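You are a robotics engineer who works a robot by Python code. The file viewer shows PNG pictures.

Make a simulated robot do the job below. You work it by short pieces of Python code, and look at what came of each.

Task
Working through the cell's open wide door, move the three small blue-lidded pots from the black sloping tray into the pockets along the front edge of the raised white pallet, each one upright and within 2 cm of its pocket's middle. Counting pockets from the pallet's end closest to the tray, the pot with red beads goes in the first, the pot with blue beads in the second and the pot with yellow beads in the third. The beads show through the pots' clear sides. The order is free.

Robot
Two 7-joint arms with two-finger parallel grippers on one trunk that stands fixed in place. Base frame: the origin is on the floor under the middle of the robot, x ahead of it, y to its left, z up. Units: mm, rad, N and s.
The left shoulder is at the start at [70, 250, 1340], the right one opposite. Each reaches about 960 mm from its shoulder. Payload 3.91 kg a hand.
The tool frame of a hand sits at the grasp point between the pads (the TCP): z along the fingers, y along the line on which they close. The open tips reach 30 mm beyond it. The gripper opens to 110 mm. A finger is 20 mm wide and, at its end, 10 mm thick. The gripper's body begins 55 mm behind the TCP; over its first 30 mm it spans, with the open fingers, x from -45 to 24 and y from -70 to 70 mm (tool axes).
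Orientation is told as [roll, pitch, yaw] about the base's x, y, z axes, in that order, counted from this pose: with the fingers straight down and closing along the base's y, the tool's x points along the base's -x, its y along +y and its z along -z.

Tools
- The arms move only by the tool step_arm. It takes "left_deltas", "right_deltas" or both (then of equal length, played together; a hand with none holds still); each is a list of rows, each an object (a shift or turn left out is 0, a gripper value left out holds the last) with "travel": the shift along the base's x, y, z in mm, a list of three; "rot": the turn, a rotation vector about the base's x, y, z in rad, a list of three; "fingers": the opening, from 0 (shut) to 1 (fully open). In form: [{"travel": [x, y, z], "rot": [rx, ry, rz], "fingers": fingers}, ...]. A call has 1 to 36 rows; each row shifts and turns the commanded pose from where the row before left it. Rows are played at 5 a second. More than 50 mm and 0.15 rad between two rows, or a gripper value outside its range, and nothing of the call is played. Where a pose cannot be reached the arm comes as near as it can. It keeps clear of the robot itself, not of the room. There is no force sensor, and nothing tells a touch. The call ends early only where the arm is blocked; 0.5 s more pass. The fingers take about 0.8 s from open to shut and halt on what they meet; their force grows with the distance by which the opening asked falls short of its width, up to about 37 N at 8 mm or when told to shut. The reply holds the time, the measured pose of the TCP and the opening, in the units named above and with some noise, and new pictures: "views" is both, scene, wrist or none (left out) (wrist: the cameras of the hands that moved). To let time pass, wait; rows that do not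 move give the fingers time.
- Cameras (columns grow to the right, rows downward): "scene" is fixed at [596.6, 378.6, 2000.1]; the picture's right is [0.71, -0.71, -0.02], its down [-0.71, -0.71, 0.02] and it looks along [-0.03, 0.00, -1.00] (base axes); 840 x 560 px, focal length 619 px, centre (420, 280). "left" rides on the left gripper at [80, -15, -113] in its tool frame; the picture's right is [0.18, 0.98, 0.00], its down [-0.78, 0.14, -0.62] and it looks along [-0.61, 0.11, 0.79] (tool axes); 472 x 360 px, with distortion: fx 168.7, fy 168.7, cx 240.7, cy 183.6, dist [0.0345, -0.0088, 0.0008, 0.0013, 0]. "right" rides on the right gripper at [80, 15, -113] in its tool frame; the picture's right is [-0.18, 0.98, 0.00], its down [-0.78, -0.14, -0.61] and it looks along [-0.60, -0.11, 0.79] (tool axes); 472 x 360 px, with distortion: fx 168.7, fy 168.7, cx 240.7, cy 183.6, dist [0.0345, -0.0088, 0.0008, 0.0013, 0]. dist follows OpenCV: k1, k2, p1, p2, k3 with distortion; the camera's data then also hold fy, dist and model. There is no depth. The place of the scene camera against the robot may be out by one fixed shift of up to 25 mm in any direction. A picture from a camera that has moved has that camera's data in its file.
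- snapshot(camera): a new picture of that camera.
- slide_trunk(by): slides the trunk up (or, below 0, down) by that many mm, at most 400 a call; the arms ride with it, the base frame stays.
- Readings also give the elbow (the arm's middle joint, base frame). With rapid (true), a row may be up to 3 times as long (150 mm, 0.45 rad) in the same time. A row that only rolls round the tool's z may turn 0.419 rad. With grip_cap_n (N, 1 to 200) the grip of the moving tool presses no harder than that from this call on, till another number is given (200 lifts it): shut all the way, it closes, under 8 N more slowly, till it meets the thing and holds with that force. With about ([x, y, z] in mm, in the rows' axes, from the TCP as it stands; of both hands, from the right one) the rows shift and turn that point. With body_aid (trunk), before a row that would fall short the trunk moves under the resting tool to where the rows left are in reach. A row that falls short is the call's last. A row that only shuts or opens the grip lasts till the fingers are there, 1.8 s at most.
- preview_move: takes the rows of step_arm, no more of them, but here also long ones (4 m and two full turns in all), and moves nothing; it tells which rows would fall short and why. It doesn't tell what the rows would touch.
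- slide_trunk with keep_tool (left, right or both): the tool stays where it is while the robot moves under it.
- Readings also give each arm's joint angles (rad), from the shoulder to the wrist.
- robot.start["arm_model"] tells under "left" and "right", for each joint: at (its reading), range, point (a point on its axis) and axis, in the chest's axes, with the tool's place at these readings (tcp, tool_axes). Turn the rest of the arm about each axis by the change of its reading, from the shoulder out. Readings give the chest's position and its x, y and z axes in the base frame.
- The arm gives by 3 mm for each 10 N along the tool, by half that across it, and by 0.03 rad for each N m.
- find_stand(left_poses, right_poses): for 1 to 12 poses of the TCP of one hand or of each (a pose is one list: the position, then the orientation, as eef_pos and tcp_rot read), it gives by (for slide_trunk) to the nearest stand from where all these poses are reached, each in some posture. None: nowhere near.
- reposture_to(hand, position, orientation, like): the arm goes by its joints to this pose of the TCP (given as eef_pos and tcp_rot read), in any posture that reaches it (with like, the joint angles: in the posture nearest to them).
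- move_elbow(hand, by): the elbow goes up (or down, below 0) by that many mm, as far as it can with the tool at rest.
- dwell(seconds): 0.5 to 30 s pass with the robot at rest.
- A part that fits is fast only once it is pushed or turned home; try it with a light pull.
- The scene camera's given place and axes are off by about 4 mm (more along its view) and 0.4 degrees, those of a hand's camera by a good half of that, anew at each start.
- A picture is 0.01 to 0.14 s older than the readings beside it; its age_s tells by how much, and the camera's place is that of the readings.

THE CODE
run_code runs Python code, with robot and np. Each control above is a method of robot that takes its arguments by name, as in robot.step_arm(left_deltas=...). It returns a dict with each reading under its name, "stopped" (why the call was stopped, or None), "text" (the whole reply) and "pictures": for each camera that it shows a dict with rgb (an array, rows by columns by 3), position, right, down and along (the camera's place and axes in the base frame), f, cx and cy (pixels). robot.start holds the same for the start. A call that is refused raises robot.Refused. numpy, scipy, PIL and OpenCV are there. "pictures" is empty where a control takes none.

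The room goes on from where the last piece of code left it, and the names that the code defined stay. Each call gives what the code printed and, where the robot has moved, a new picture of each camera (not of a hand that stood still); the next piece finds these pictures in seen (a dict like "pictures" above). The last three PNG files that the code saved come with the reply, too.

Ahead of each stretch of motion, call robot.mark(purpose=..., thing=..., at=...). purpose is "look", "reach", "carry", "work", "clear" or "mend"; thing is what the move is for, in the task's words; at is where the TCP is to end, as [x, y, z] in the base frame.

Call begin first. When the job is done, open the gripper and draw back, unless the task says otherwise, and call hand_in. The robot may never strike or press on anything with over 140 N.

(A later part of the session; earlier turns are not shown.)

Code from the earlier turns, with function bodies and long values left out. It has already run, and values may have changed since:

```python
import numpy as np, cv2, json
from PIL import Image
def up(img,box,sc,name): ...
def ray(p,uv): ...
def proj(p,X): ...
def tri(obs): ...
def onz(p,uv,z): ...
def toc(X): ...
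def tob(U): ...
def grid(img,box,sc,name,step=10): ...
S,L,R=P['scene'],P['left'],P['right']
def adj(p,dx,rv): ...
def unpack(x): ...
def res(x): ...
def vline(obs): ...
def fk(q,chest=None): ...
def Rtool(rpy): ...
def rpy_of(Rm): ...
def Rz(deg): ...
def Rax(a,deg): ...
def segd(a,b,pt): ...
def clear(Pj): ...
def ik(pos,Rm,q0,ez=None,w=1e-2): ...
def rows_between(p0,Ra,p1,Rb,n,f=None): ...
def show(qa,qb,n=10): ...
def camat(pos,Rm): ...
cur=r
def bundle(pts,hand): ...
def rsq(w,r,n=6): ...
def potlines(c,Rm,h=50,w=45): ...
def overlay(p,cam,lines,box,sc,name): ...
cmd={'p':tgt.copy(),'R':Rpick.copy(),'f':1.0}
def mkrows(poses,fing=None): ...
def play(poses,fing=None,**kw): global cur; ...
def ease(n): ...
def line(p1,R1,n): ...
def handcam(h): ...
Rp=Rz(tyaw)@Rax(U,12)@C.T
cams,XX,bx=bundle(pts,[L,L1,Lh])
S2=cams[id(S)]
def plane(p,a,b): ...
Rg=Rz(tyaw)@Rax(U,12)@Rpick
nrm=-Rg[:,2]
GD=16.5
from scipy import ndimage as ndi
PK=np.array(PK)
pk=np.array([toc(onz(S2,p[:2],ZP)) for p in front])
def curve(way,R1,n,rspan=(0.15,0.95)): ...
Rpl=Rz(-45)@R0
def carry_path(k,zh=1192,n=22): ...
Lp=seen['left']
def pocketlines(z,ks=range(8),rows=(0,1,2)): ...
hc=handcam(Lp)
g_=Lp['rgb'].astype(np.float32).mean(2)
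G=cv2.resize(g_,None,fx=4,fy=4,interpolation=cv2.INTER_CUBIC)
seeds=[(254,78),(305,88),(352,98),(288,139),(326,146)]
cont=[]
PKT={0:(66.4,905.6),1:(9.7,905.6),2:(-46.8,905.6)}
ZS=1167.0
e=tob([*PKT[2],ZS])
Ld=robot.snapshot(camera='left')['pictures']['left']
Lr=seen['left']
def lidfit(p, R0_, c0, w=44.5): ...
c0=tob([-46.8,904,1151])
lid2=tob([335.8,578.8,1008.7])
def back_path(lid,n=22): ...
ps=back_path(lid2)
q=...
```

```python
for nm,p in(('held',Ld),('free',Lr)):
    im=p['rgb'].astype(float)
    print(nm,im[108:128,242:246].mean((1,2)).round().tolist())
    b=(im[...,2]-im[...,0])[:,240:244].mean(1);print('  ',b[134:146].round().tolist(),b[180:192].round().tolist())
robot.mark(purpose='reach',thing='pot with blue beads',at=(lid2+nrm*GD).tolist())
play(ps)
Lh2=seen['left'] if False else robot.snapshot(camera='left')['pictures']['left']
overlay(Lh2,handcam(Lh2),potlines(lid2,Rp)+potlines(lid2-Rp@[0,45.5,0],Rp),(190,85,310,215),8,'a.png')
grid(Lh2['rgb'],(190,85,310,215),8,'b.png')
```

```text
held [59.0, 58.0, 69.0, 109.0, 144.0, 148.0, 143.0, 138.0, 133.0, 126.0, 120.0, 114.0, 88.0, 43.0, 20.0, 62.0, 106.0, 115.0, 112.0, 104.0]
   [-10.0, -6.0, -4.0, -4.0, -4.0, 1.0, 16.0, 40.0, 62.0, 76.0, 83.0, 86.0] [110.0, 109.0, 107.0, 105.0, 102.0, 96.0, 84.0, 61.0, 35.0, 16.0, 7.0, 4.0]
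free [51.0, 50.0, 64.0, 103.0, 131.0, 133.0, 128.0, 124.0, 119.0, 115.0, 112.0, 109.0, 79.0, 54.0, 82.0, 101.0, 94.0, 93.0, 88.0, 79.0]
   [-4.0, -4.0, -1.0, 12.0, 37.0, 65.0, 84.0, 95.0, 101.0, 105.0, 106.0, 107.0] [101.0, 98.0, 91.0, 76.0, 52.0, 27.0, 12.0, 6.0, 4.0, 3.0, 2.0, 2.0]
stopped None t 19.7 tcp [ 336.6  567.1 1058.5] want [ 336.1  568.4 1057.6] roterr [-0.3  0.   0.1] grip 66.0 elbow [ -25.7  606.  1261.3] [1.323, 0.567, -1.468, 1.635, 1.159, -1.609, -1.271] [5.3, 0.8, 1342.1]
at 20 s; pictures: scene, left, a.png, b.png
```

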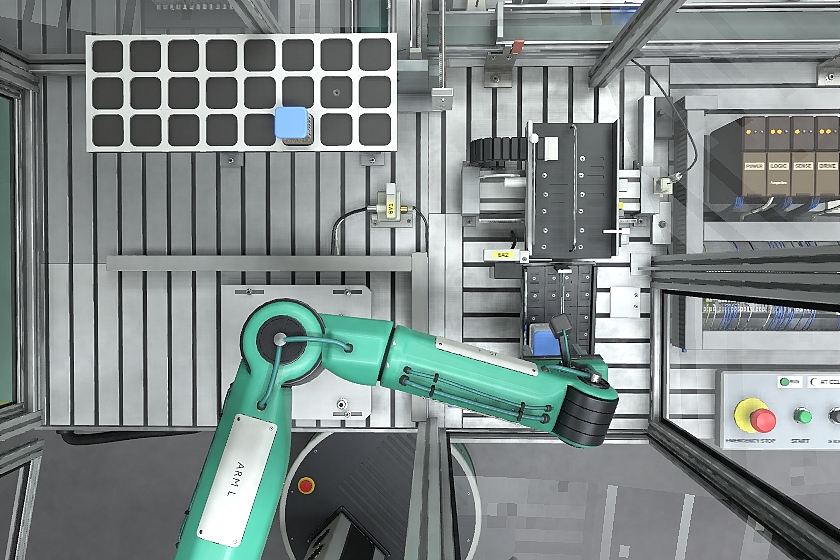

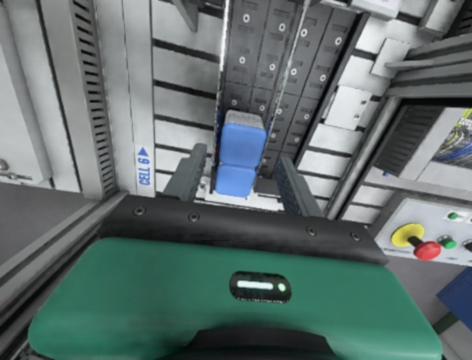

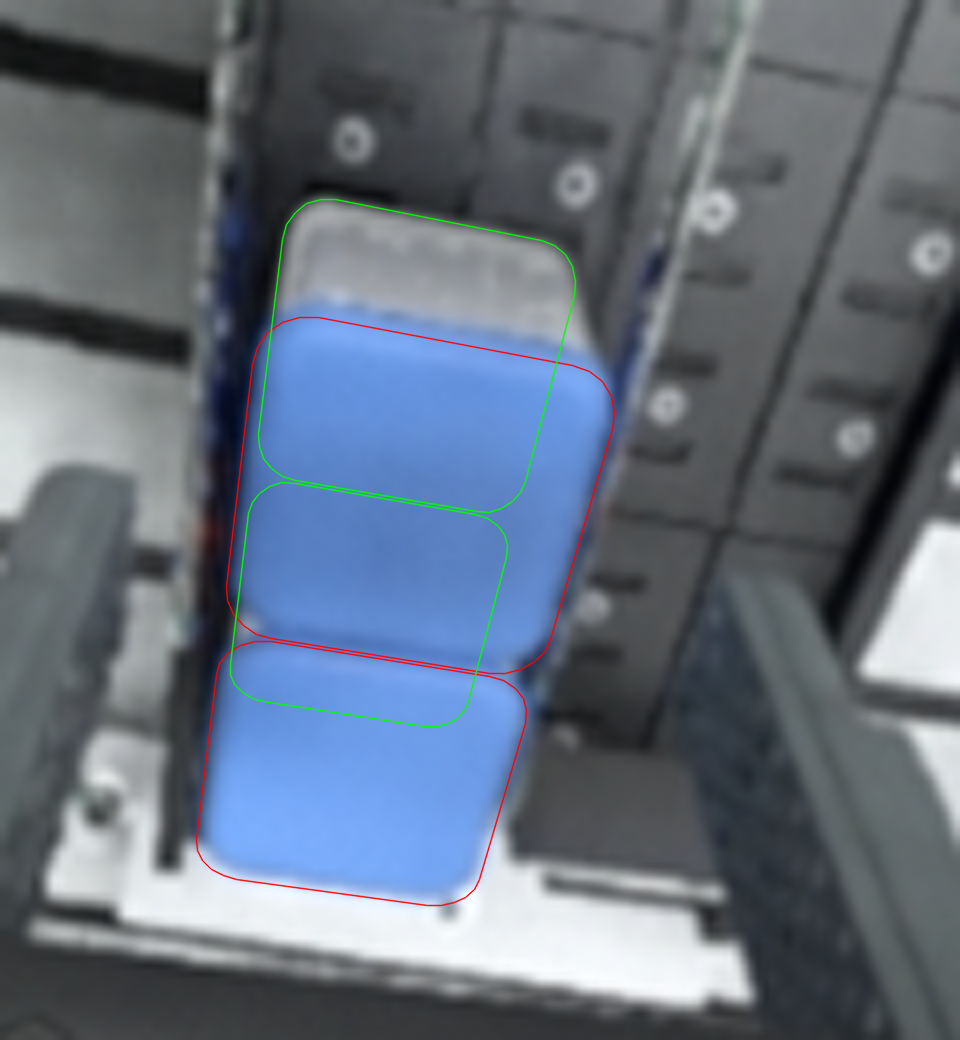

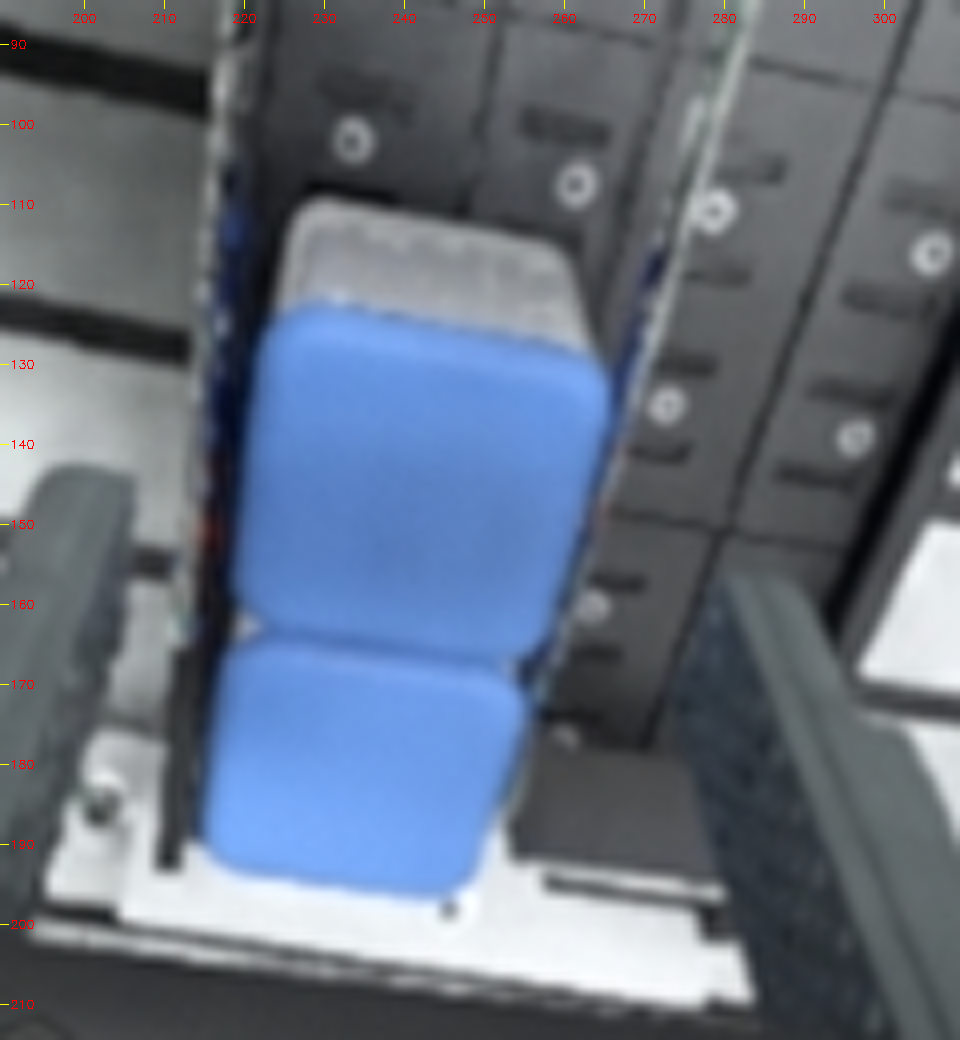

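```python
g=lid2+nrm*GD+tob([0,.5,0])
play(line(g,Rg,4)+[(g,Rg)],fing=[None]*4+[0])
assert 41<cur['left_grip_width']<46
Lg2=robot.snapshot(camera='left')['pictures']['left']
grid(Lg2['rgb'],(180,90,310,215),8,'a.png')
pk[:3,:2]=[PKT[k] for k in range(3)]
ps=carry_path(1,zh=1188,n=21)
pv=robot.preview_move(left_deltas=mkrows(ps))['text'];print(pv)
for p_,R_ in ps[-7:]: print(toc(p_))
```

```text
stopped None t 22.6 tcp [ 335.2  576.4 1025.7] want [ 335.9  575.9 1024.8] roterr [-0.  -0.1 -0.1] grip 42.8 elbow [ -28.2  606.6 1241.2] [1.281, 0.562, -1.487, 1.595, 1.119, -1.559, -1.293] [5.3, 0.6, 1342.1]
every row is in reach
[  78.6  821.5 1209.2]
[  57.   845.6 1206.2]
[  39.1  866.3 1202.4]
[  25.3  883.1 1198.1]
[  16.   895.5 1193.6]
[  11.1  903.1 1189.7]
[   9.7  905.6 1188. ]
at 23 s; pictures: scene, left, a.png
```

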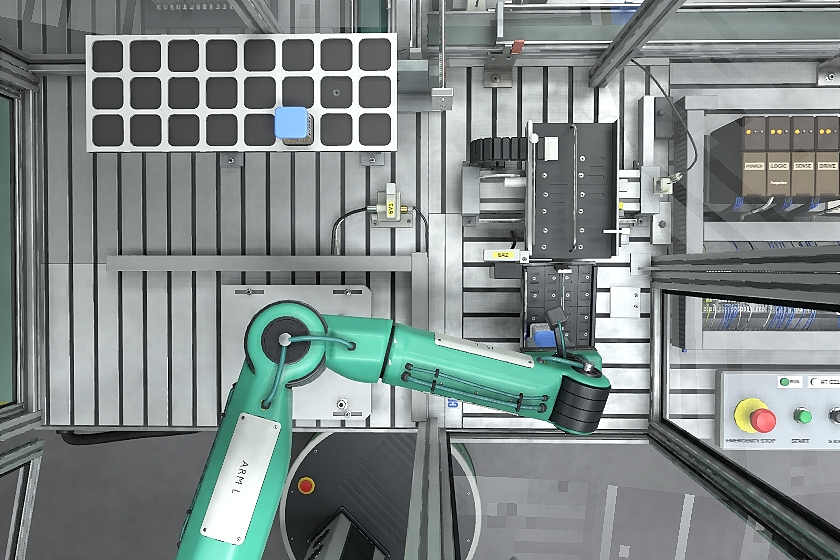

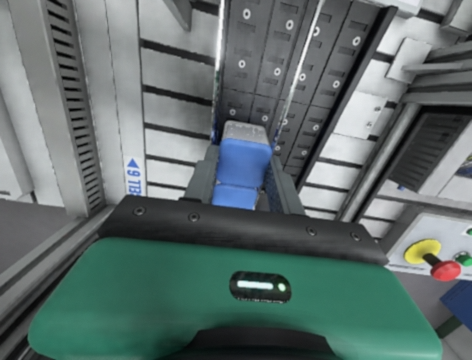

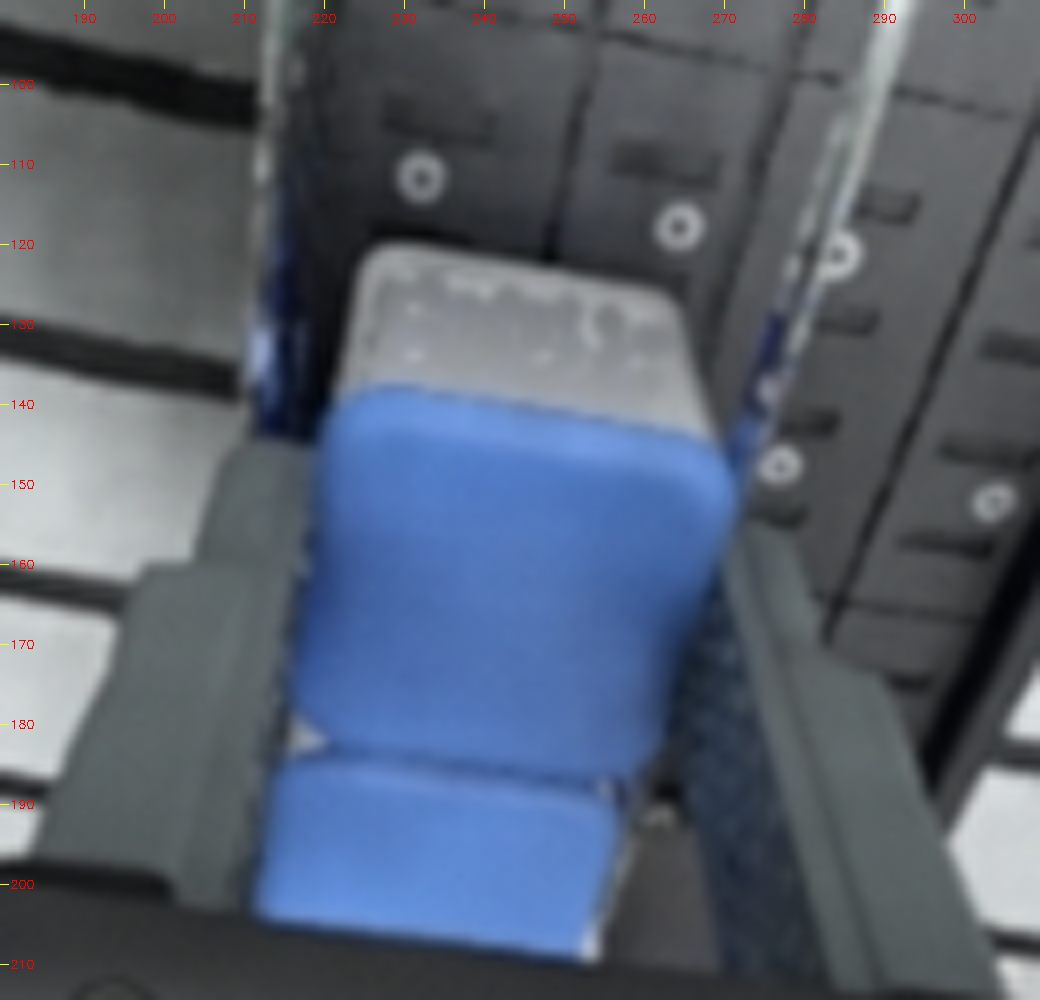

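```python
robot.mark(purpose='carry',thing='pot with blue beads',at=tob([*PKT[1],1165]).tolist())
play(ps)
Lp2=robot.snapshot(camera='left')['pictures']['left']
grid(Lp2['rgb'],(180,40,330,215),7,'a.png')
print(Lp2['rgb'][127:138,230:258].mean((0,1)),Lp['rgb'][127:138,230:258].mean((0,1)))
```

```text
stopped None t 27.8 tcp [   9.9  904.4 1187.9] want [   9.7  905.6 1188. ] roterr [-0.   0.2  0.1] grip 42.8 elbow [-222.4  613.6 1316.7] [1.417, 1.065, -1.18, 1.042, 1.372, -1.752, -0.84] [5.4, 3.1, 1342.1]
[ 96.6  99.5 102.4] [81.4 79.6 73.2]
at 28 s; pictures: scene, left, a.png
```

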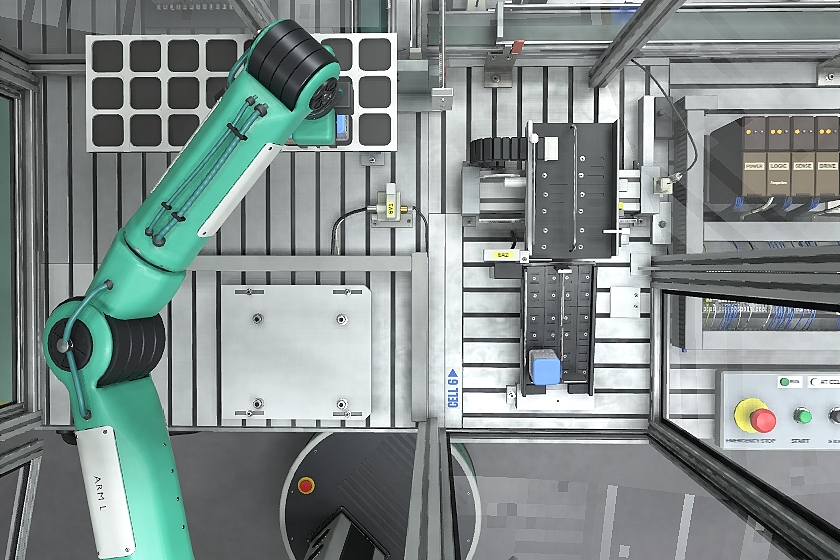

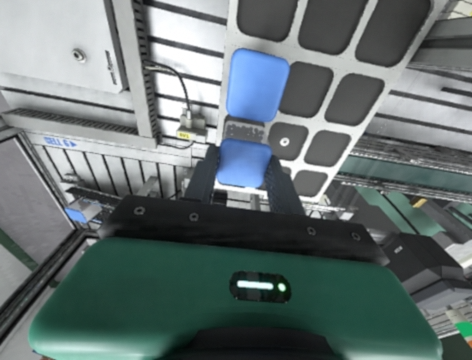

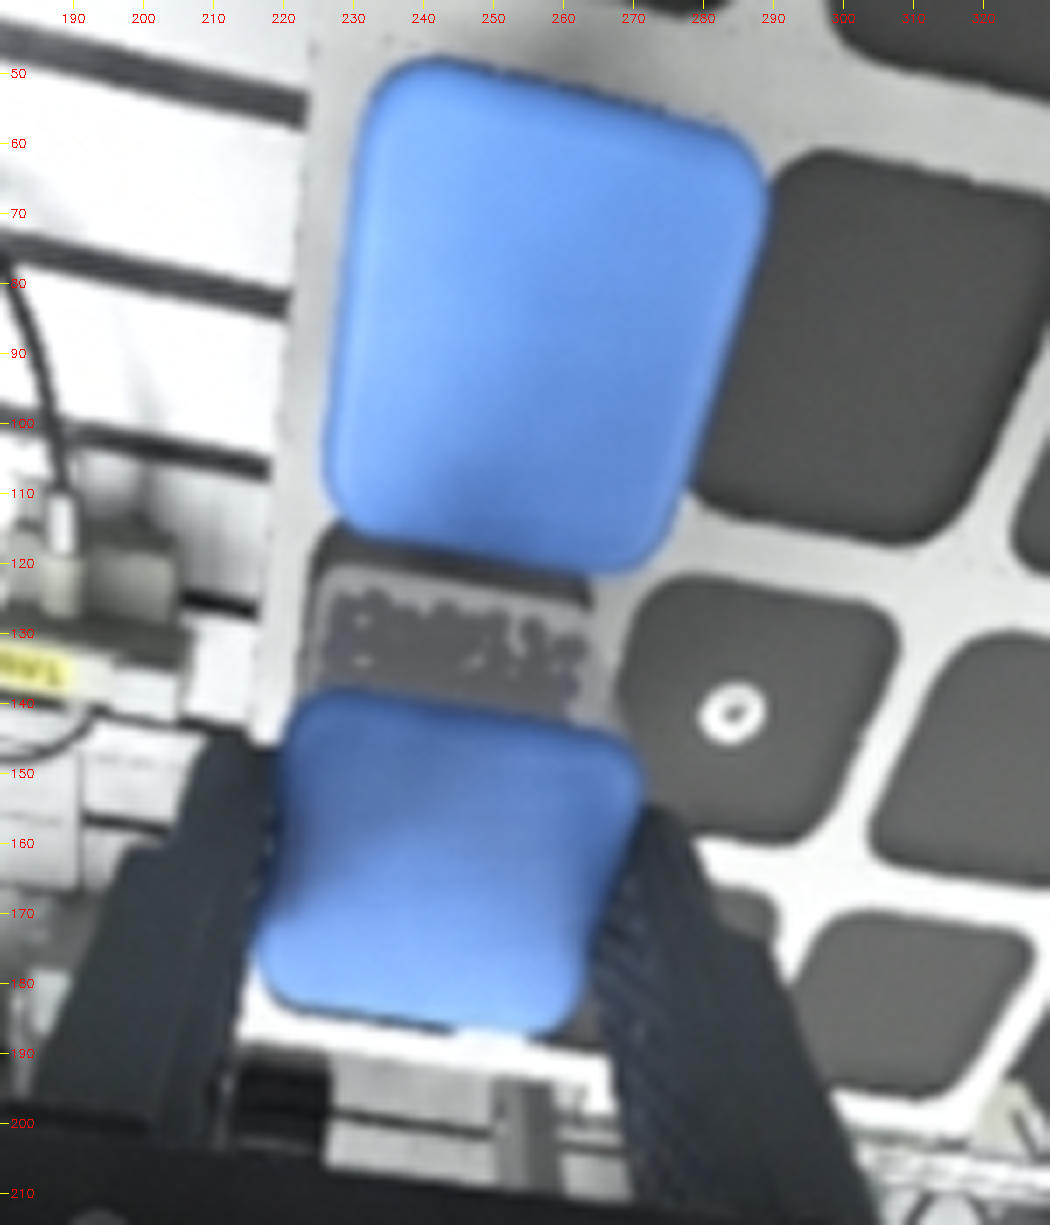

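```python
A=np.mean([robot.snapshot(camera='left')['pictures']['left']['rgb'] for i in range(6)],0)
B=np.mean([robot.snapshot(camera='scene')['pictures']['scene']['rgb'] for i in range(6)],0)
def sat(a,k=5):
    a=a.astype(float);g=a.mean(2,keepdims=True);return np.clip(g*1.2+k*(a-g),0,255).astype(np.uint8)
def crop(a,box,W=600):
    x0,y0,x1,y1=box;return cv2.resize(a[y0:y1,x0:x1],(W,W),interpolation=cv2.INTER_CUBIC)
t=np.vstack([np.hstack([crop(sat(A),(205,105,285,185)),crop(sat(A),(55,185,115,245))]),np.hstack([crop(sat(B),(515,335,575,395)),crop(sat(L['rgb']),(80,120,145,185))])])
Image.fromarray(t).save('a.png')
print(A[128:137,232:250].mean((0,1)),A[90:100,292:310].mean((0,1)),B[352:357,535:552].mean((0,1)))
```

```text
[90.9 93.6 96.3] [81.1 82.6 82. ] [150.  151.7 154.8]
at 28 s; pictures: a.png
```

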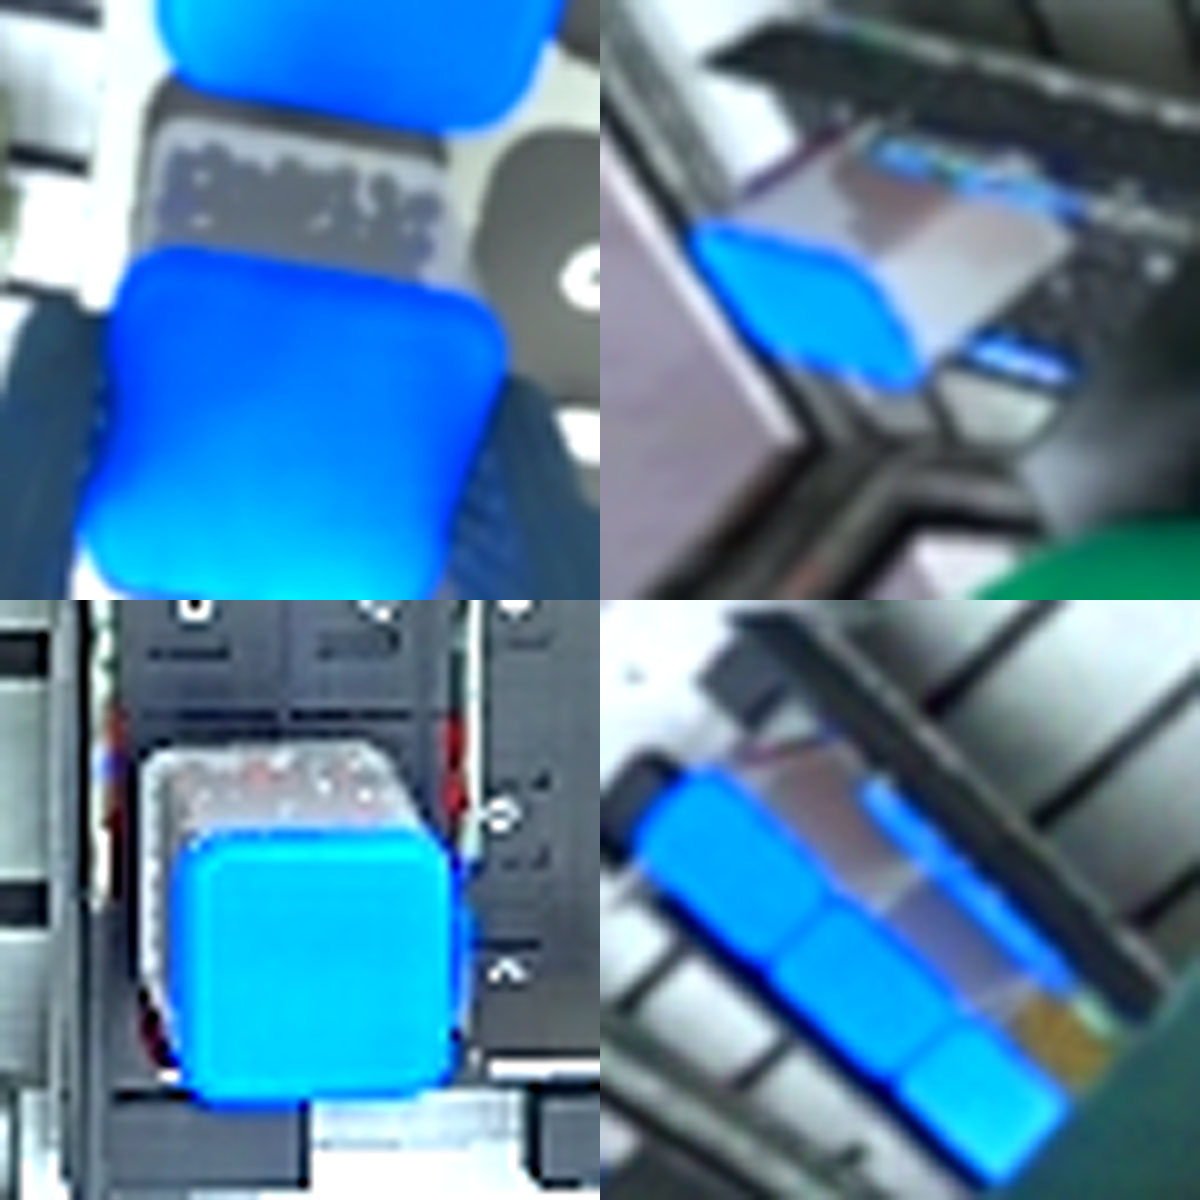

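```python
e=tob([9.7,906.2,1164.3])
play(line(e,Rpl,4))
Ld2=robot.snapshot(camera='left')['pictures']['left']
robot.mark(purpose='clear',thing='pot with blue beads',at=(e+[0,0,40]).tolist())
play([(e,Rpl)],fing=[.6])
Lr2=robot.snapshot(camera='left')['pictures']['left']
for nm,p in(('held',Ld2),('free',Lr2)):
    im=p['rgb'].astype(float);b=(im[...,2]-im[...,0])[:,240:244].mean(1);print(nm,b[134:146].round().tolist(),b[180:192].round().tolist())
grid(Lr2['rgb'],(180,40,330,215),6,'a.png')
R2=cams[id(R)]
print('gasket',vline([(S2,(458.5,555)),(R2,(399,114))]),'door bottom',toc(onz(S2,(550,432),925)),toc(onz(S2,(550,428),900)))
lid1=tob([337.2,534.3,999.2])
def back_path2(lid,n=21):
    p=cmd['p'];e=lid+nrm*GD+[0,0,34]
    return curve([p+[0,0,70],p+tob([30,-50,70]),tob([220,680,1190]),e+tob([0,10,110]),e],Rg,n,(0.12,0.92))
ps=back_path2(lid1)
q=np.array(cur['left_joint angles'])
for p_,R_ in ps:
    q,c=ik(p_,R_,q,w=1.);Pj,_=fk(q);print(toc(p_),'wrist',toc(Pj[5]),np.round(q,2).tolist(),round(clear(Pj)))
print(robot.preview_move(left_deltas=mkrows(ps))['text'])
```

```text
stopped None t 28.9 tcp [   9.5  906.7 1163.1] want [   9.7  906.2 1164.3] roterr [-0.   0.2  0.1] grip 42.8 elbow [-225.1  612.4 1310.2] [1.401, 1.068, -1.223, 1.038, 1.396, -1.7, -0.84] [5.7, 2.8, 1342.0]
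stopped None t 29.5 tcp [   9.8  906.4 1164.6] want [   9.7  906.2 1164.3] roterr [-0.1  0.2  0.1] grip 66.3 elbow [-221.3  616.  1315.7] [1.401, 1.066, -1.222, 1.037, 1.396, -1.702, -0.841] [5.6, 2.7, 1342.0]
held [3.0, 4.0, 4.0, 5.0, 10.0, 24.0, 45.0, 64.0, 79.0, 86.0, 88.0, 90.0] [111.0, 110.0, 108.0, 106.0, 99.0, 84.0, 59.0, 31.0, 13.0, 6.0, 4.0, 3.0]
free [5.0, 5.0, 7.0, 12.0, 24.0, 45.0, 68.0, 86.0, 97.0, 102.0, 106.0, 109.0] [104.0, 103.0, 102.0, 96.0, 82.0, 58.0, 32.0, 14.0, 6.0, 4.0, 4.0, 3.0]
gasket [183.3 378.2] door bottom [358.1 415.3 925. ] [362.7 416.  900. ]
[   9.7  906.2 1167.6] wrist [   9.7  906.1 1357.6] [1.41, 1.05, -1.22, 1.01, 1.39, -1.7, -0.85] 285
[  10.3  905.4 1177.2] wrist [  10.2  905.3 1367.2] [1.43, 1.05, -1.22, 1.01, 1.39, -1.72, -0.85] 285
[  13.5  900.8 1192. ] wrist [  13.5  900.8 1382. ] [1.45, 1.06, -1.22, 1.03, 1.39, -1.75, -0.84] 285
[  23.9  887.8 1205.7] wrist [  23.9  887.8 1395.7] [1.46, 1.06, -1.21, 1.08, 1.4, -1.78, -0.79] 285
[  40.9  867.8 1212.5] wrist [  41.4  867.2 1402.5] [1.46, 1.06, -1.21, 1.17, 1.41, -1.79, -0.74] 286
[  62.   843.8 1214.1] wrist [  64.5  841.  1404.1] [1.46, 1.06, -1.21, 1.26, 1.41, -1.8, -0.75] 285
[  86.   817.  1212.5] wrist [  90.5  811.4 1402.4] [1.45, 1.05, -1.22, 1.35, 1.42, -1.81, -0.77] 284
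[ 112.3  788.1 1208.4] wrist [ 118.5  779.2 1398.1] [1.44, 1.03, -1.23, 1.43, 1.41, -1.81, -0.8] 281
[ 140.2  757.7 1202.3] wrist [ 147.7  745.1 1391.7] [1.44, 1.0, -1.24, 1.51, 1.41, -1.8, -0.83] 277
[ 168.9  726.4 1194.5] wrist [ 177.2  709.8 1383.6] [1.43, 0.95, -1.26, 1.57, 1.39, -1.8, -0.87] 249
[ 197.6  694.9 1185.2] wrist [ 206.2  674.3 1373.9] [1.43, 0.9, -1.28, 1.62, 1.37, -1.79, -0.91] 221
[ 225.7  664.  1174.4] wrist [ 233.9  639.3 1362.6] [1.42, 0.84, -1.3, 1.66, 1.35, -1.78, -0.95] 195
[ 252.3  634.3 1162. ] wrist [ 259.7  605.9 1349.7] [1.41, 0.78, -1.32, 1.69, 1.33, -1.77, -1.0] 170
[ 276.6  606.8 1148. ] wrist [ 282.8  575.  1335.2] [1.4, 0.71, -1.35, 1.7, 1.3, -1.76, -1.06] 148
[ 297.8  582.3 1132.2] wrist [ 302.4  547.5 1318.9] [1.39, 0.66, -1.38, 1.71, 1.27, -1.74, -1.11] 131
[ 314.9  561.9 1114.5] wrist [ 317.8  524.7 1300.8] [1.38, 0.61, -1.41, 1.71, 1.24, -1.71, -1.17] 118
[ 327.   546.7 1095.6] wrist [ 328.3  507.5 1281.5] [1.36, 0.57, -1.44, 1.7, 1.2, -1.68, -1.22] 108
[ 333.9  537.3 1077.2] wrist [ 334.9  497.8 1263. ] [1.34, 0.55, -1.46, 1.69, 1.18, -1.66, -1.21] 103
[ 336.6  532.8 1062.1] wrist [ 337.6  493.3 1248. ] [1.32, 0.54, -1.47, 1.68, 1.16, -1.64, -1.2] 100
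[ 337.2  531.2 1052.6] wrist [ 338.2  491.7 1238.4] [1.31, 0.53, -1.48, 1.68, 1.15, -1.63, -1.2] 99
[ 337.3  530.9 1049.3] wrist [ 338.3  491.4 1235.2] [1.3, 0.53, -1.48, 1.67, 1.14, -1.63, -1.2] 99
every row is in reach
at 30 s; pictures: scene, left, a.png
```

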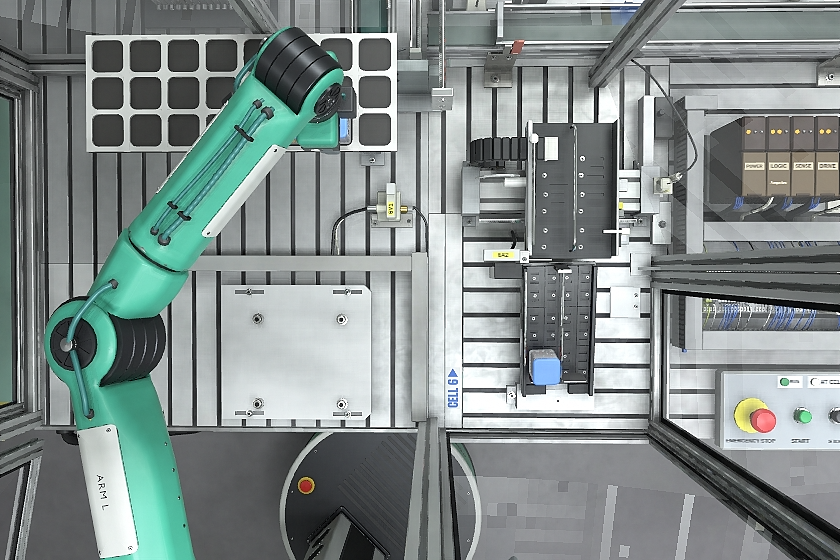

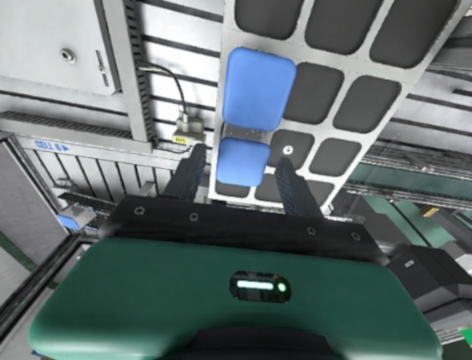

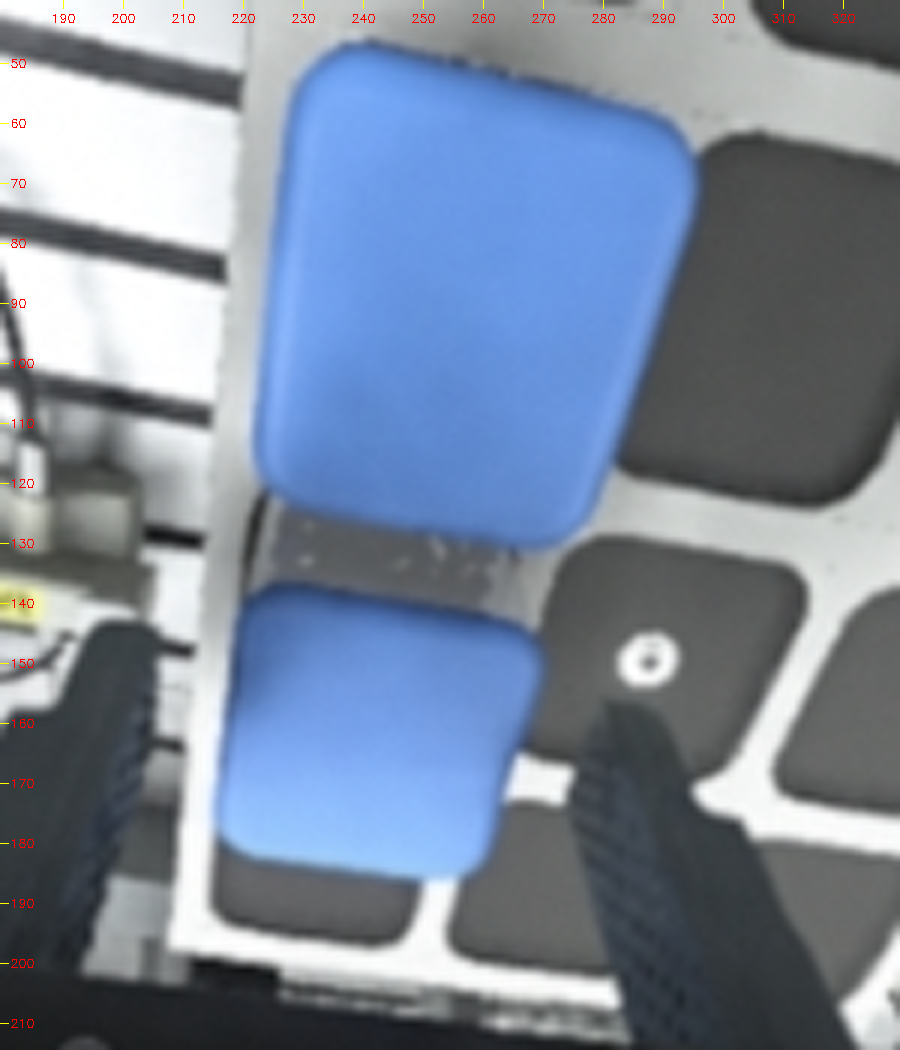

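```python
robot.mark(purpose='reach',thing='pot with red beads',at=(lid1+nrm*GD).tolist())
play(ps)
Lh3=robot.snapshot(camera='left')['pictures']['left']
overlay(Lh3,handcam(Lh3),potlines(lid1,Rp),(190,85,310,215),8,'a.png')
grid(Lh3['rgb'],(190,85,310,215),8,'b.png')
```

```text
stopped None t 34.4 tcp [ 339.   529.6 1050.1] want [ 337.3  530.9 1049.3] roterr [-0.1 -0.   0.1] grip 66.3 elbow [ -16.1  601.  1249.4] [1.309, 0.531, -1.478, 1.688, 1.147, -1.635, -1.182] [6.3, -0.0, 1338.0]
at 34 s; pictures: scene, left, a.png, b.png
```

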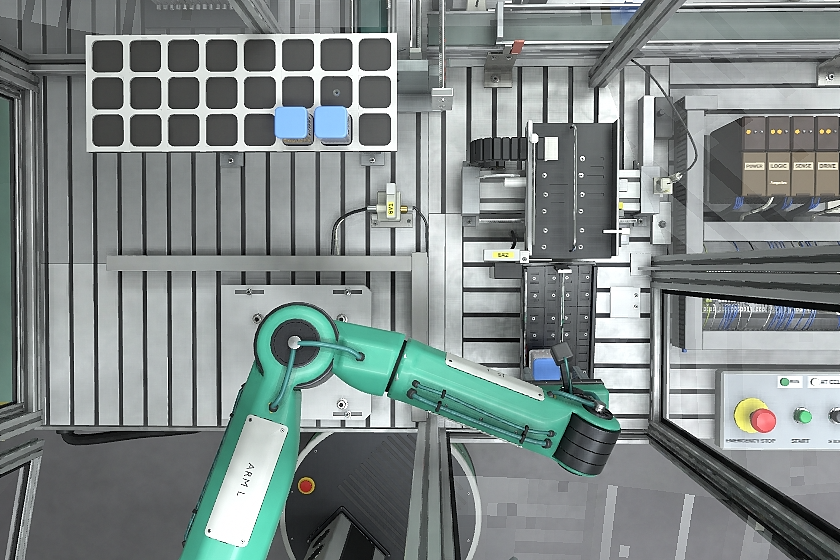

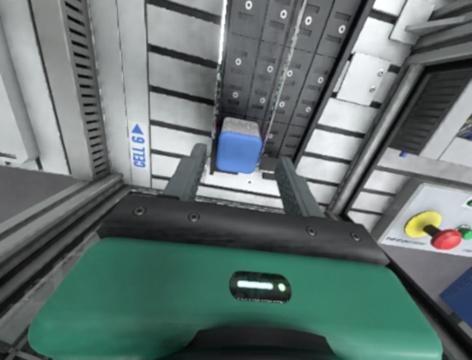

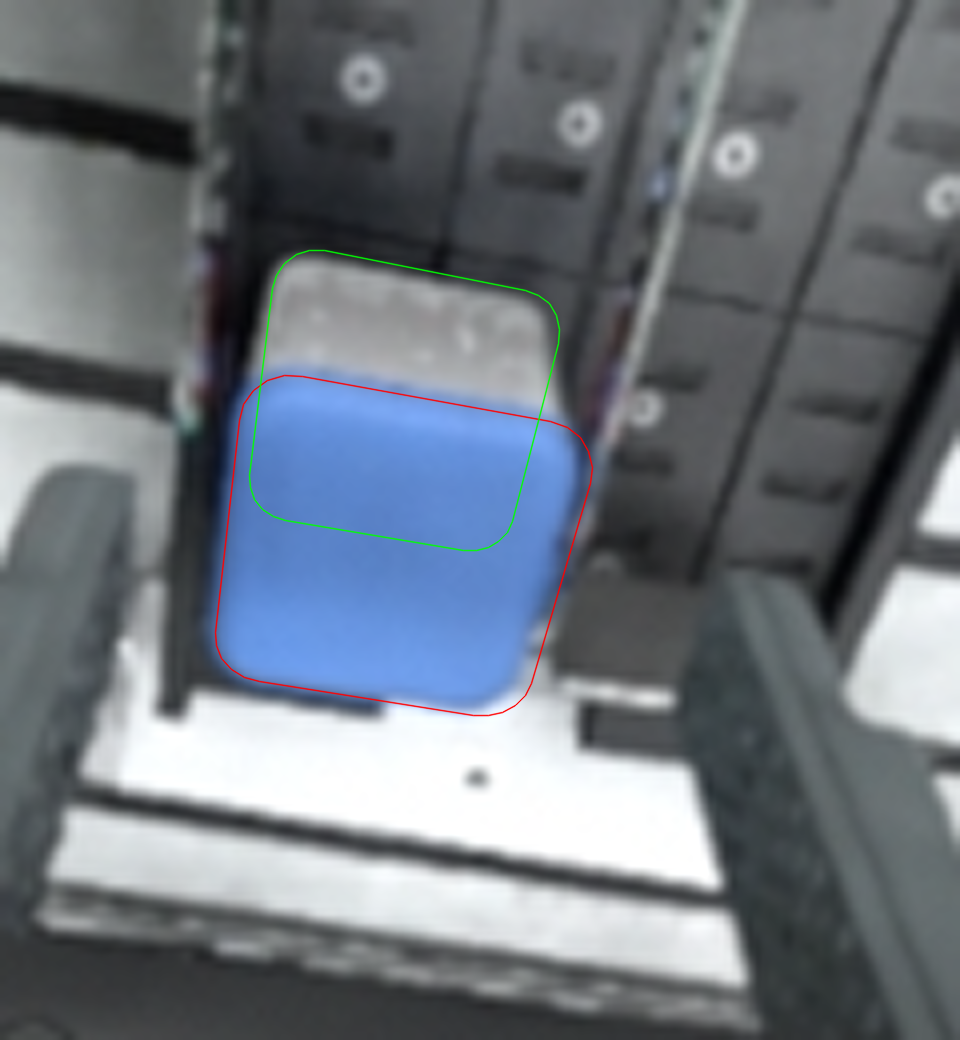

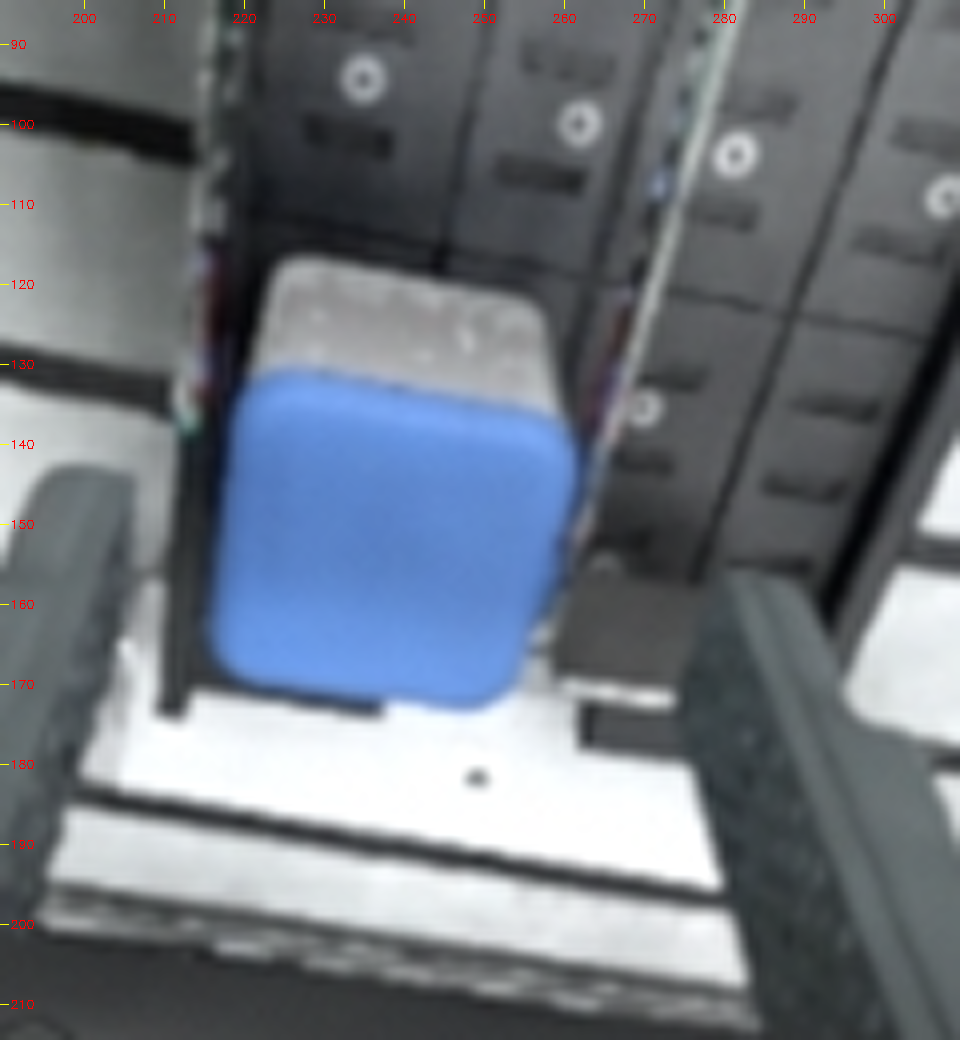

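```python
g=lid1+nrm*GD+tob([-1.6,0,0])
play(line(g,Rg,4)+[(g,Rg)],fing=[None]*4+[0])
Lg3=robot.snapshot(camera='left')['pictures']['left']
grid(Lg3['rgb'],(180,90,310,215),8,'a.png')
p=cmd['p'];e=tob([66.2,906.2,1186])
ps=curve([p+[0,0,120],p+tob([0,15,195]),tob([220,680,1225]),e+tob([15,-45,32]),e],Rpl,22,(0.1,0.97))
q=np.array(cur['left_joint angles'])
for p_,R_ in ps:
    q,c=ik(p_,R_,q,w=1.);Pj,_=fk(q);print(toc(p_),'bottom',toc(p_+R_[:,2]*68),'wrist',toc(Pj[5]),round(clear(Pj)))
print(robot.preview_move(left_deltas=mkrows(ps))['text'])
```

```text
stopped None t 36.7 tcp [ 335.4  530.4 1016.5] want [ 335.7  530.9 1015.3] roterr [ 0.1 -0.1  0.2] grip 43.1 elbow [ -17.7  596.9 1233.7] [1.264, 0.529, -1.503, 1.672, 1.098, -1.59, -1.18] [6.2, -0.0, 1338.0]
[ 335.7  530.9 1018.3] bottom [335.3 545.  951.8] wrist [ 336.7  491.4 1204.2] 97
[ 335.7  530.9 1027.2] bottom [335.3 545.1 960.7] wrist [ 336.7  491.5 1213. ] 97
[ 335.6  531.3 1041.7] bottom [335.2 545.4 975.2] wrist [ 336.6  491.8 1227.6] 98
[ 335.1  532.4 1061.7] bottom [334.7 546.6 995.1] wrist [ 336.1  493.  1247.5] 100
[ 333.3  535.6 1086.4] bottom [ 332.7  549.4 1019.8] wrist [ 335.1  496.9 1272.4] 103
[ 328.6  543.  1114.4] bottom [ 327.4  556.2 1047.7] wrist [ 331.9  506.3 1300.8] 108
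[ 318.4  557.5 1142.5] bottom [ 316.6  569.8 1075.7] wrist [ 323.2  523.2 1329.3] 118
[ 301.8  579.8 1166.2] bottom [ 299.6  591.  1099.2] wrist [ 308.1  548.3 1353.5] 133
[ 280.7  607.5 1183.5] bottom [ 278.   617.7 1116.4] wrist [ 288.1  579.2 1371.3] 152
[ 256.9  638.3 1195.5] bottom [ 254.   647.2 1128.1] wrist [ 265.1  613.4 1383.6] 176
[ 231.9  670.6 1203.3] bottom [ 228.9  678.3 1135.8] wrist [ 240.5  649.2 1391.9] 201
[ 206.8  703.3 1208. ] bottom [ 203.7  709.7 1140.4] wrist [ 215.2  685.5 1397. ] 227
[ 182.1  735.6 1210.4] bottom [ 179.3  740.8 1142.7] wrist [ 190.   721.3 1399.7] 254
[ 158.6  766.8 1210.9] bottom [ 156.1  770.8 1143.1] wrist [ 165.7  755.7 1400.5] 269
[ 136.9  796.2 1209.9] bottom [ 134.8  799.2 1142. ] wrist [ 142.7  788.  1399.6] 272
[ 117.5  823.3 1207.7] bottom [ 115.9  825.3 1139.7] wrist [ 121.9  817.6 1397.5] 274
[ 100.8  847.3 1204.5] bottom [  99.7  848.6 1136.5] wrist [ 103.8  843.8 1394.4] 274
[  87.2  867.9 1200.5] bottom [  86.6  868.5 1132.5] wrist [  88.9  866.  1390.5] 273
[  77.   884.4 1196. ] bottom [  76.8  884.6 1128. ] wrist [  77.5  883.9 1386. ] 272
[  70.4  896.6 1191.4] bottom [  70.4  896.6 1123.4] wrist [  70.4  896.5 1381.4] 270
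[  67.1  903.8 1187.6] bottom [  67.1  903.8 1119.6] wrist [  67.1  903.8 1377.6] 269
[  66.2  906.2 1186. ] bottom [  66.2  906.2 1118. ] wrist [  66.2  906.2 1376. ] 268
every row is in reach
at 37 s; pictures: scene, left, a.png
```

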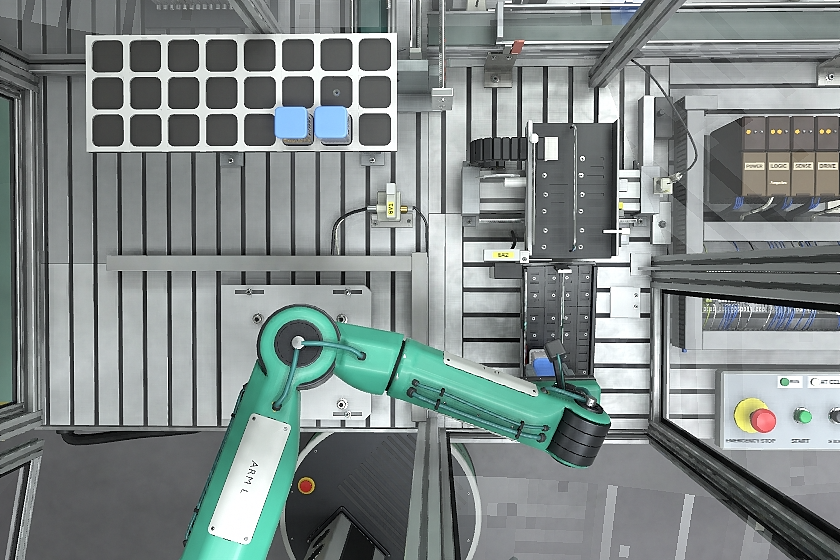

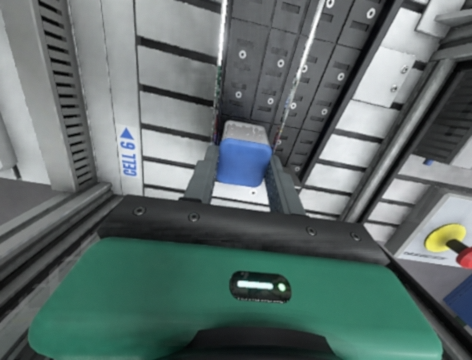

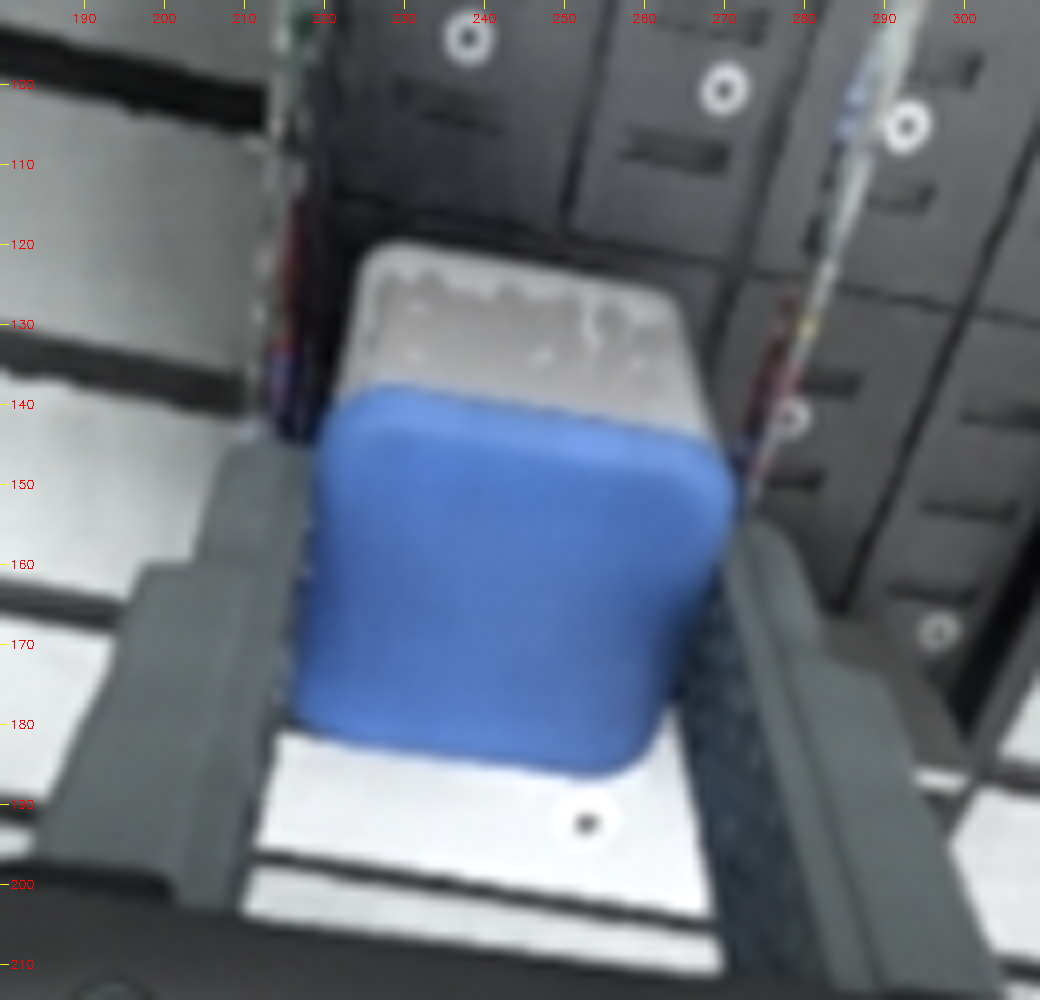

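```python
e=tob([66.2,906.2,1164.2])
ps=curve([p+[0,0,110],p+tob([0,15,190]),tob([240,660,1235]),e+tob([20,-55,70]),e+[0,0,70],e],Rpl,25,(0.1,0.92))
for p_,R_ in ps[-10:]: print(toc(p_),'bottom',toc(p_+R_[:,2]*66))
bot=np.array([toc(p_+R_[:,2]*66) for p_,R_ in ps])
far=np.linalg.norm(bot[:,:2]-[66.2,906.2],axis=1)
assert bot[(far>8)&(bot[:,1]>660),2].min()>1115
pv=robot.preview_move(left_deltas=mkrows(ps))['text'];print(pv);assert 'every row' in pv
robot.mark(purpose='carry',thing='pot with red beads',at=e.tolist())
play(ps)
Ld3=robot.snapshot(camera='left')['pictures']['left']
grid(Ld3['rgb'],(180,40,330,215),6,'a.png')
```

```text
[ 146.8  785.6 1223.7] bottom [ 144.6  788.7 1157.8]
[ 127.   812.8 1223.4] bottom [ 125.3  815.  1157.4]
[ 109.2  838.1 1221.2] bottom [ 107.9  839.5 1155.2]
[  93.6  860.9 1216.9] bottom [  92.9  861.6 1150.9]
[  80.8  880.5 1209.7] bottom [  80.6  880.7 1143.7]
[  71.9  895.2 1198.7] bottom [  71.9  895.2 1132.7]
[  67.6  903.2 1185.3] bottom [  67.6  903.2 1119.3]
[  66.4  905.7 1173.8] bottom [  66.4  905.7 1107.8]
[  66.2  906.2 1166.6] bottom [  66.2  906.2 1100.6]
[  66.2  906.2 1164.2] bottom [  66.2  906.2 1098.2]
every row is in reach
stopped None t 42.4 tcp [  66.5  905.9 1164.6] want [  66.2  906.2 1164.2] roterr [ 0.2  0.2 -0. ] grip 43.1 elbow [-180.7  623.  1320.1] [1.492, 0.96, -1.339, 0.96, 1.431, -1.681, -0.798] [5.3, 3.2, 1334.0]
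at 42 s; pictures: scene, left, a.png
```

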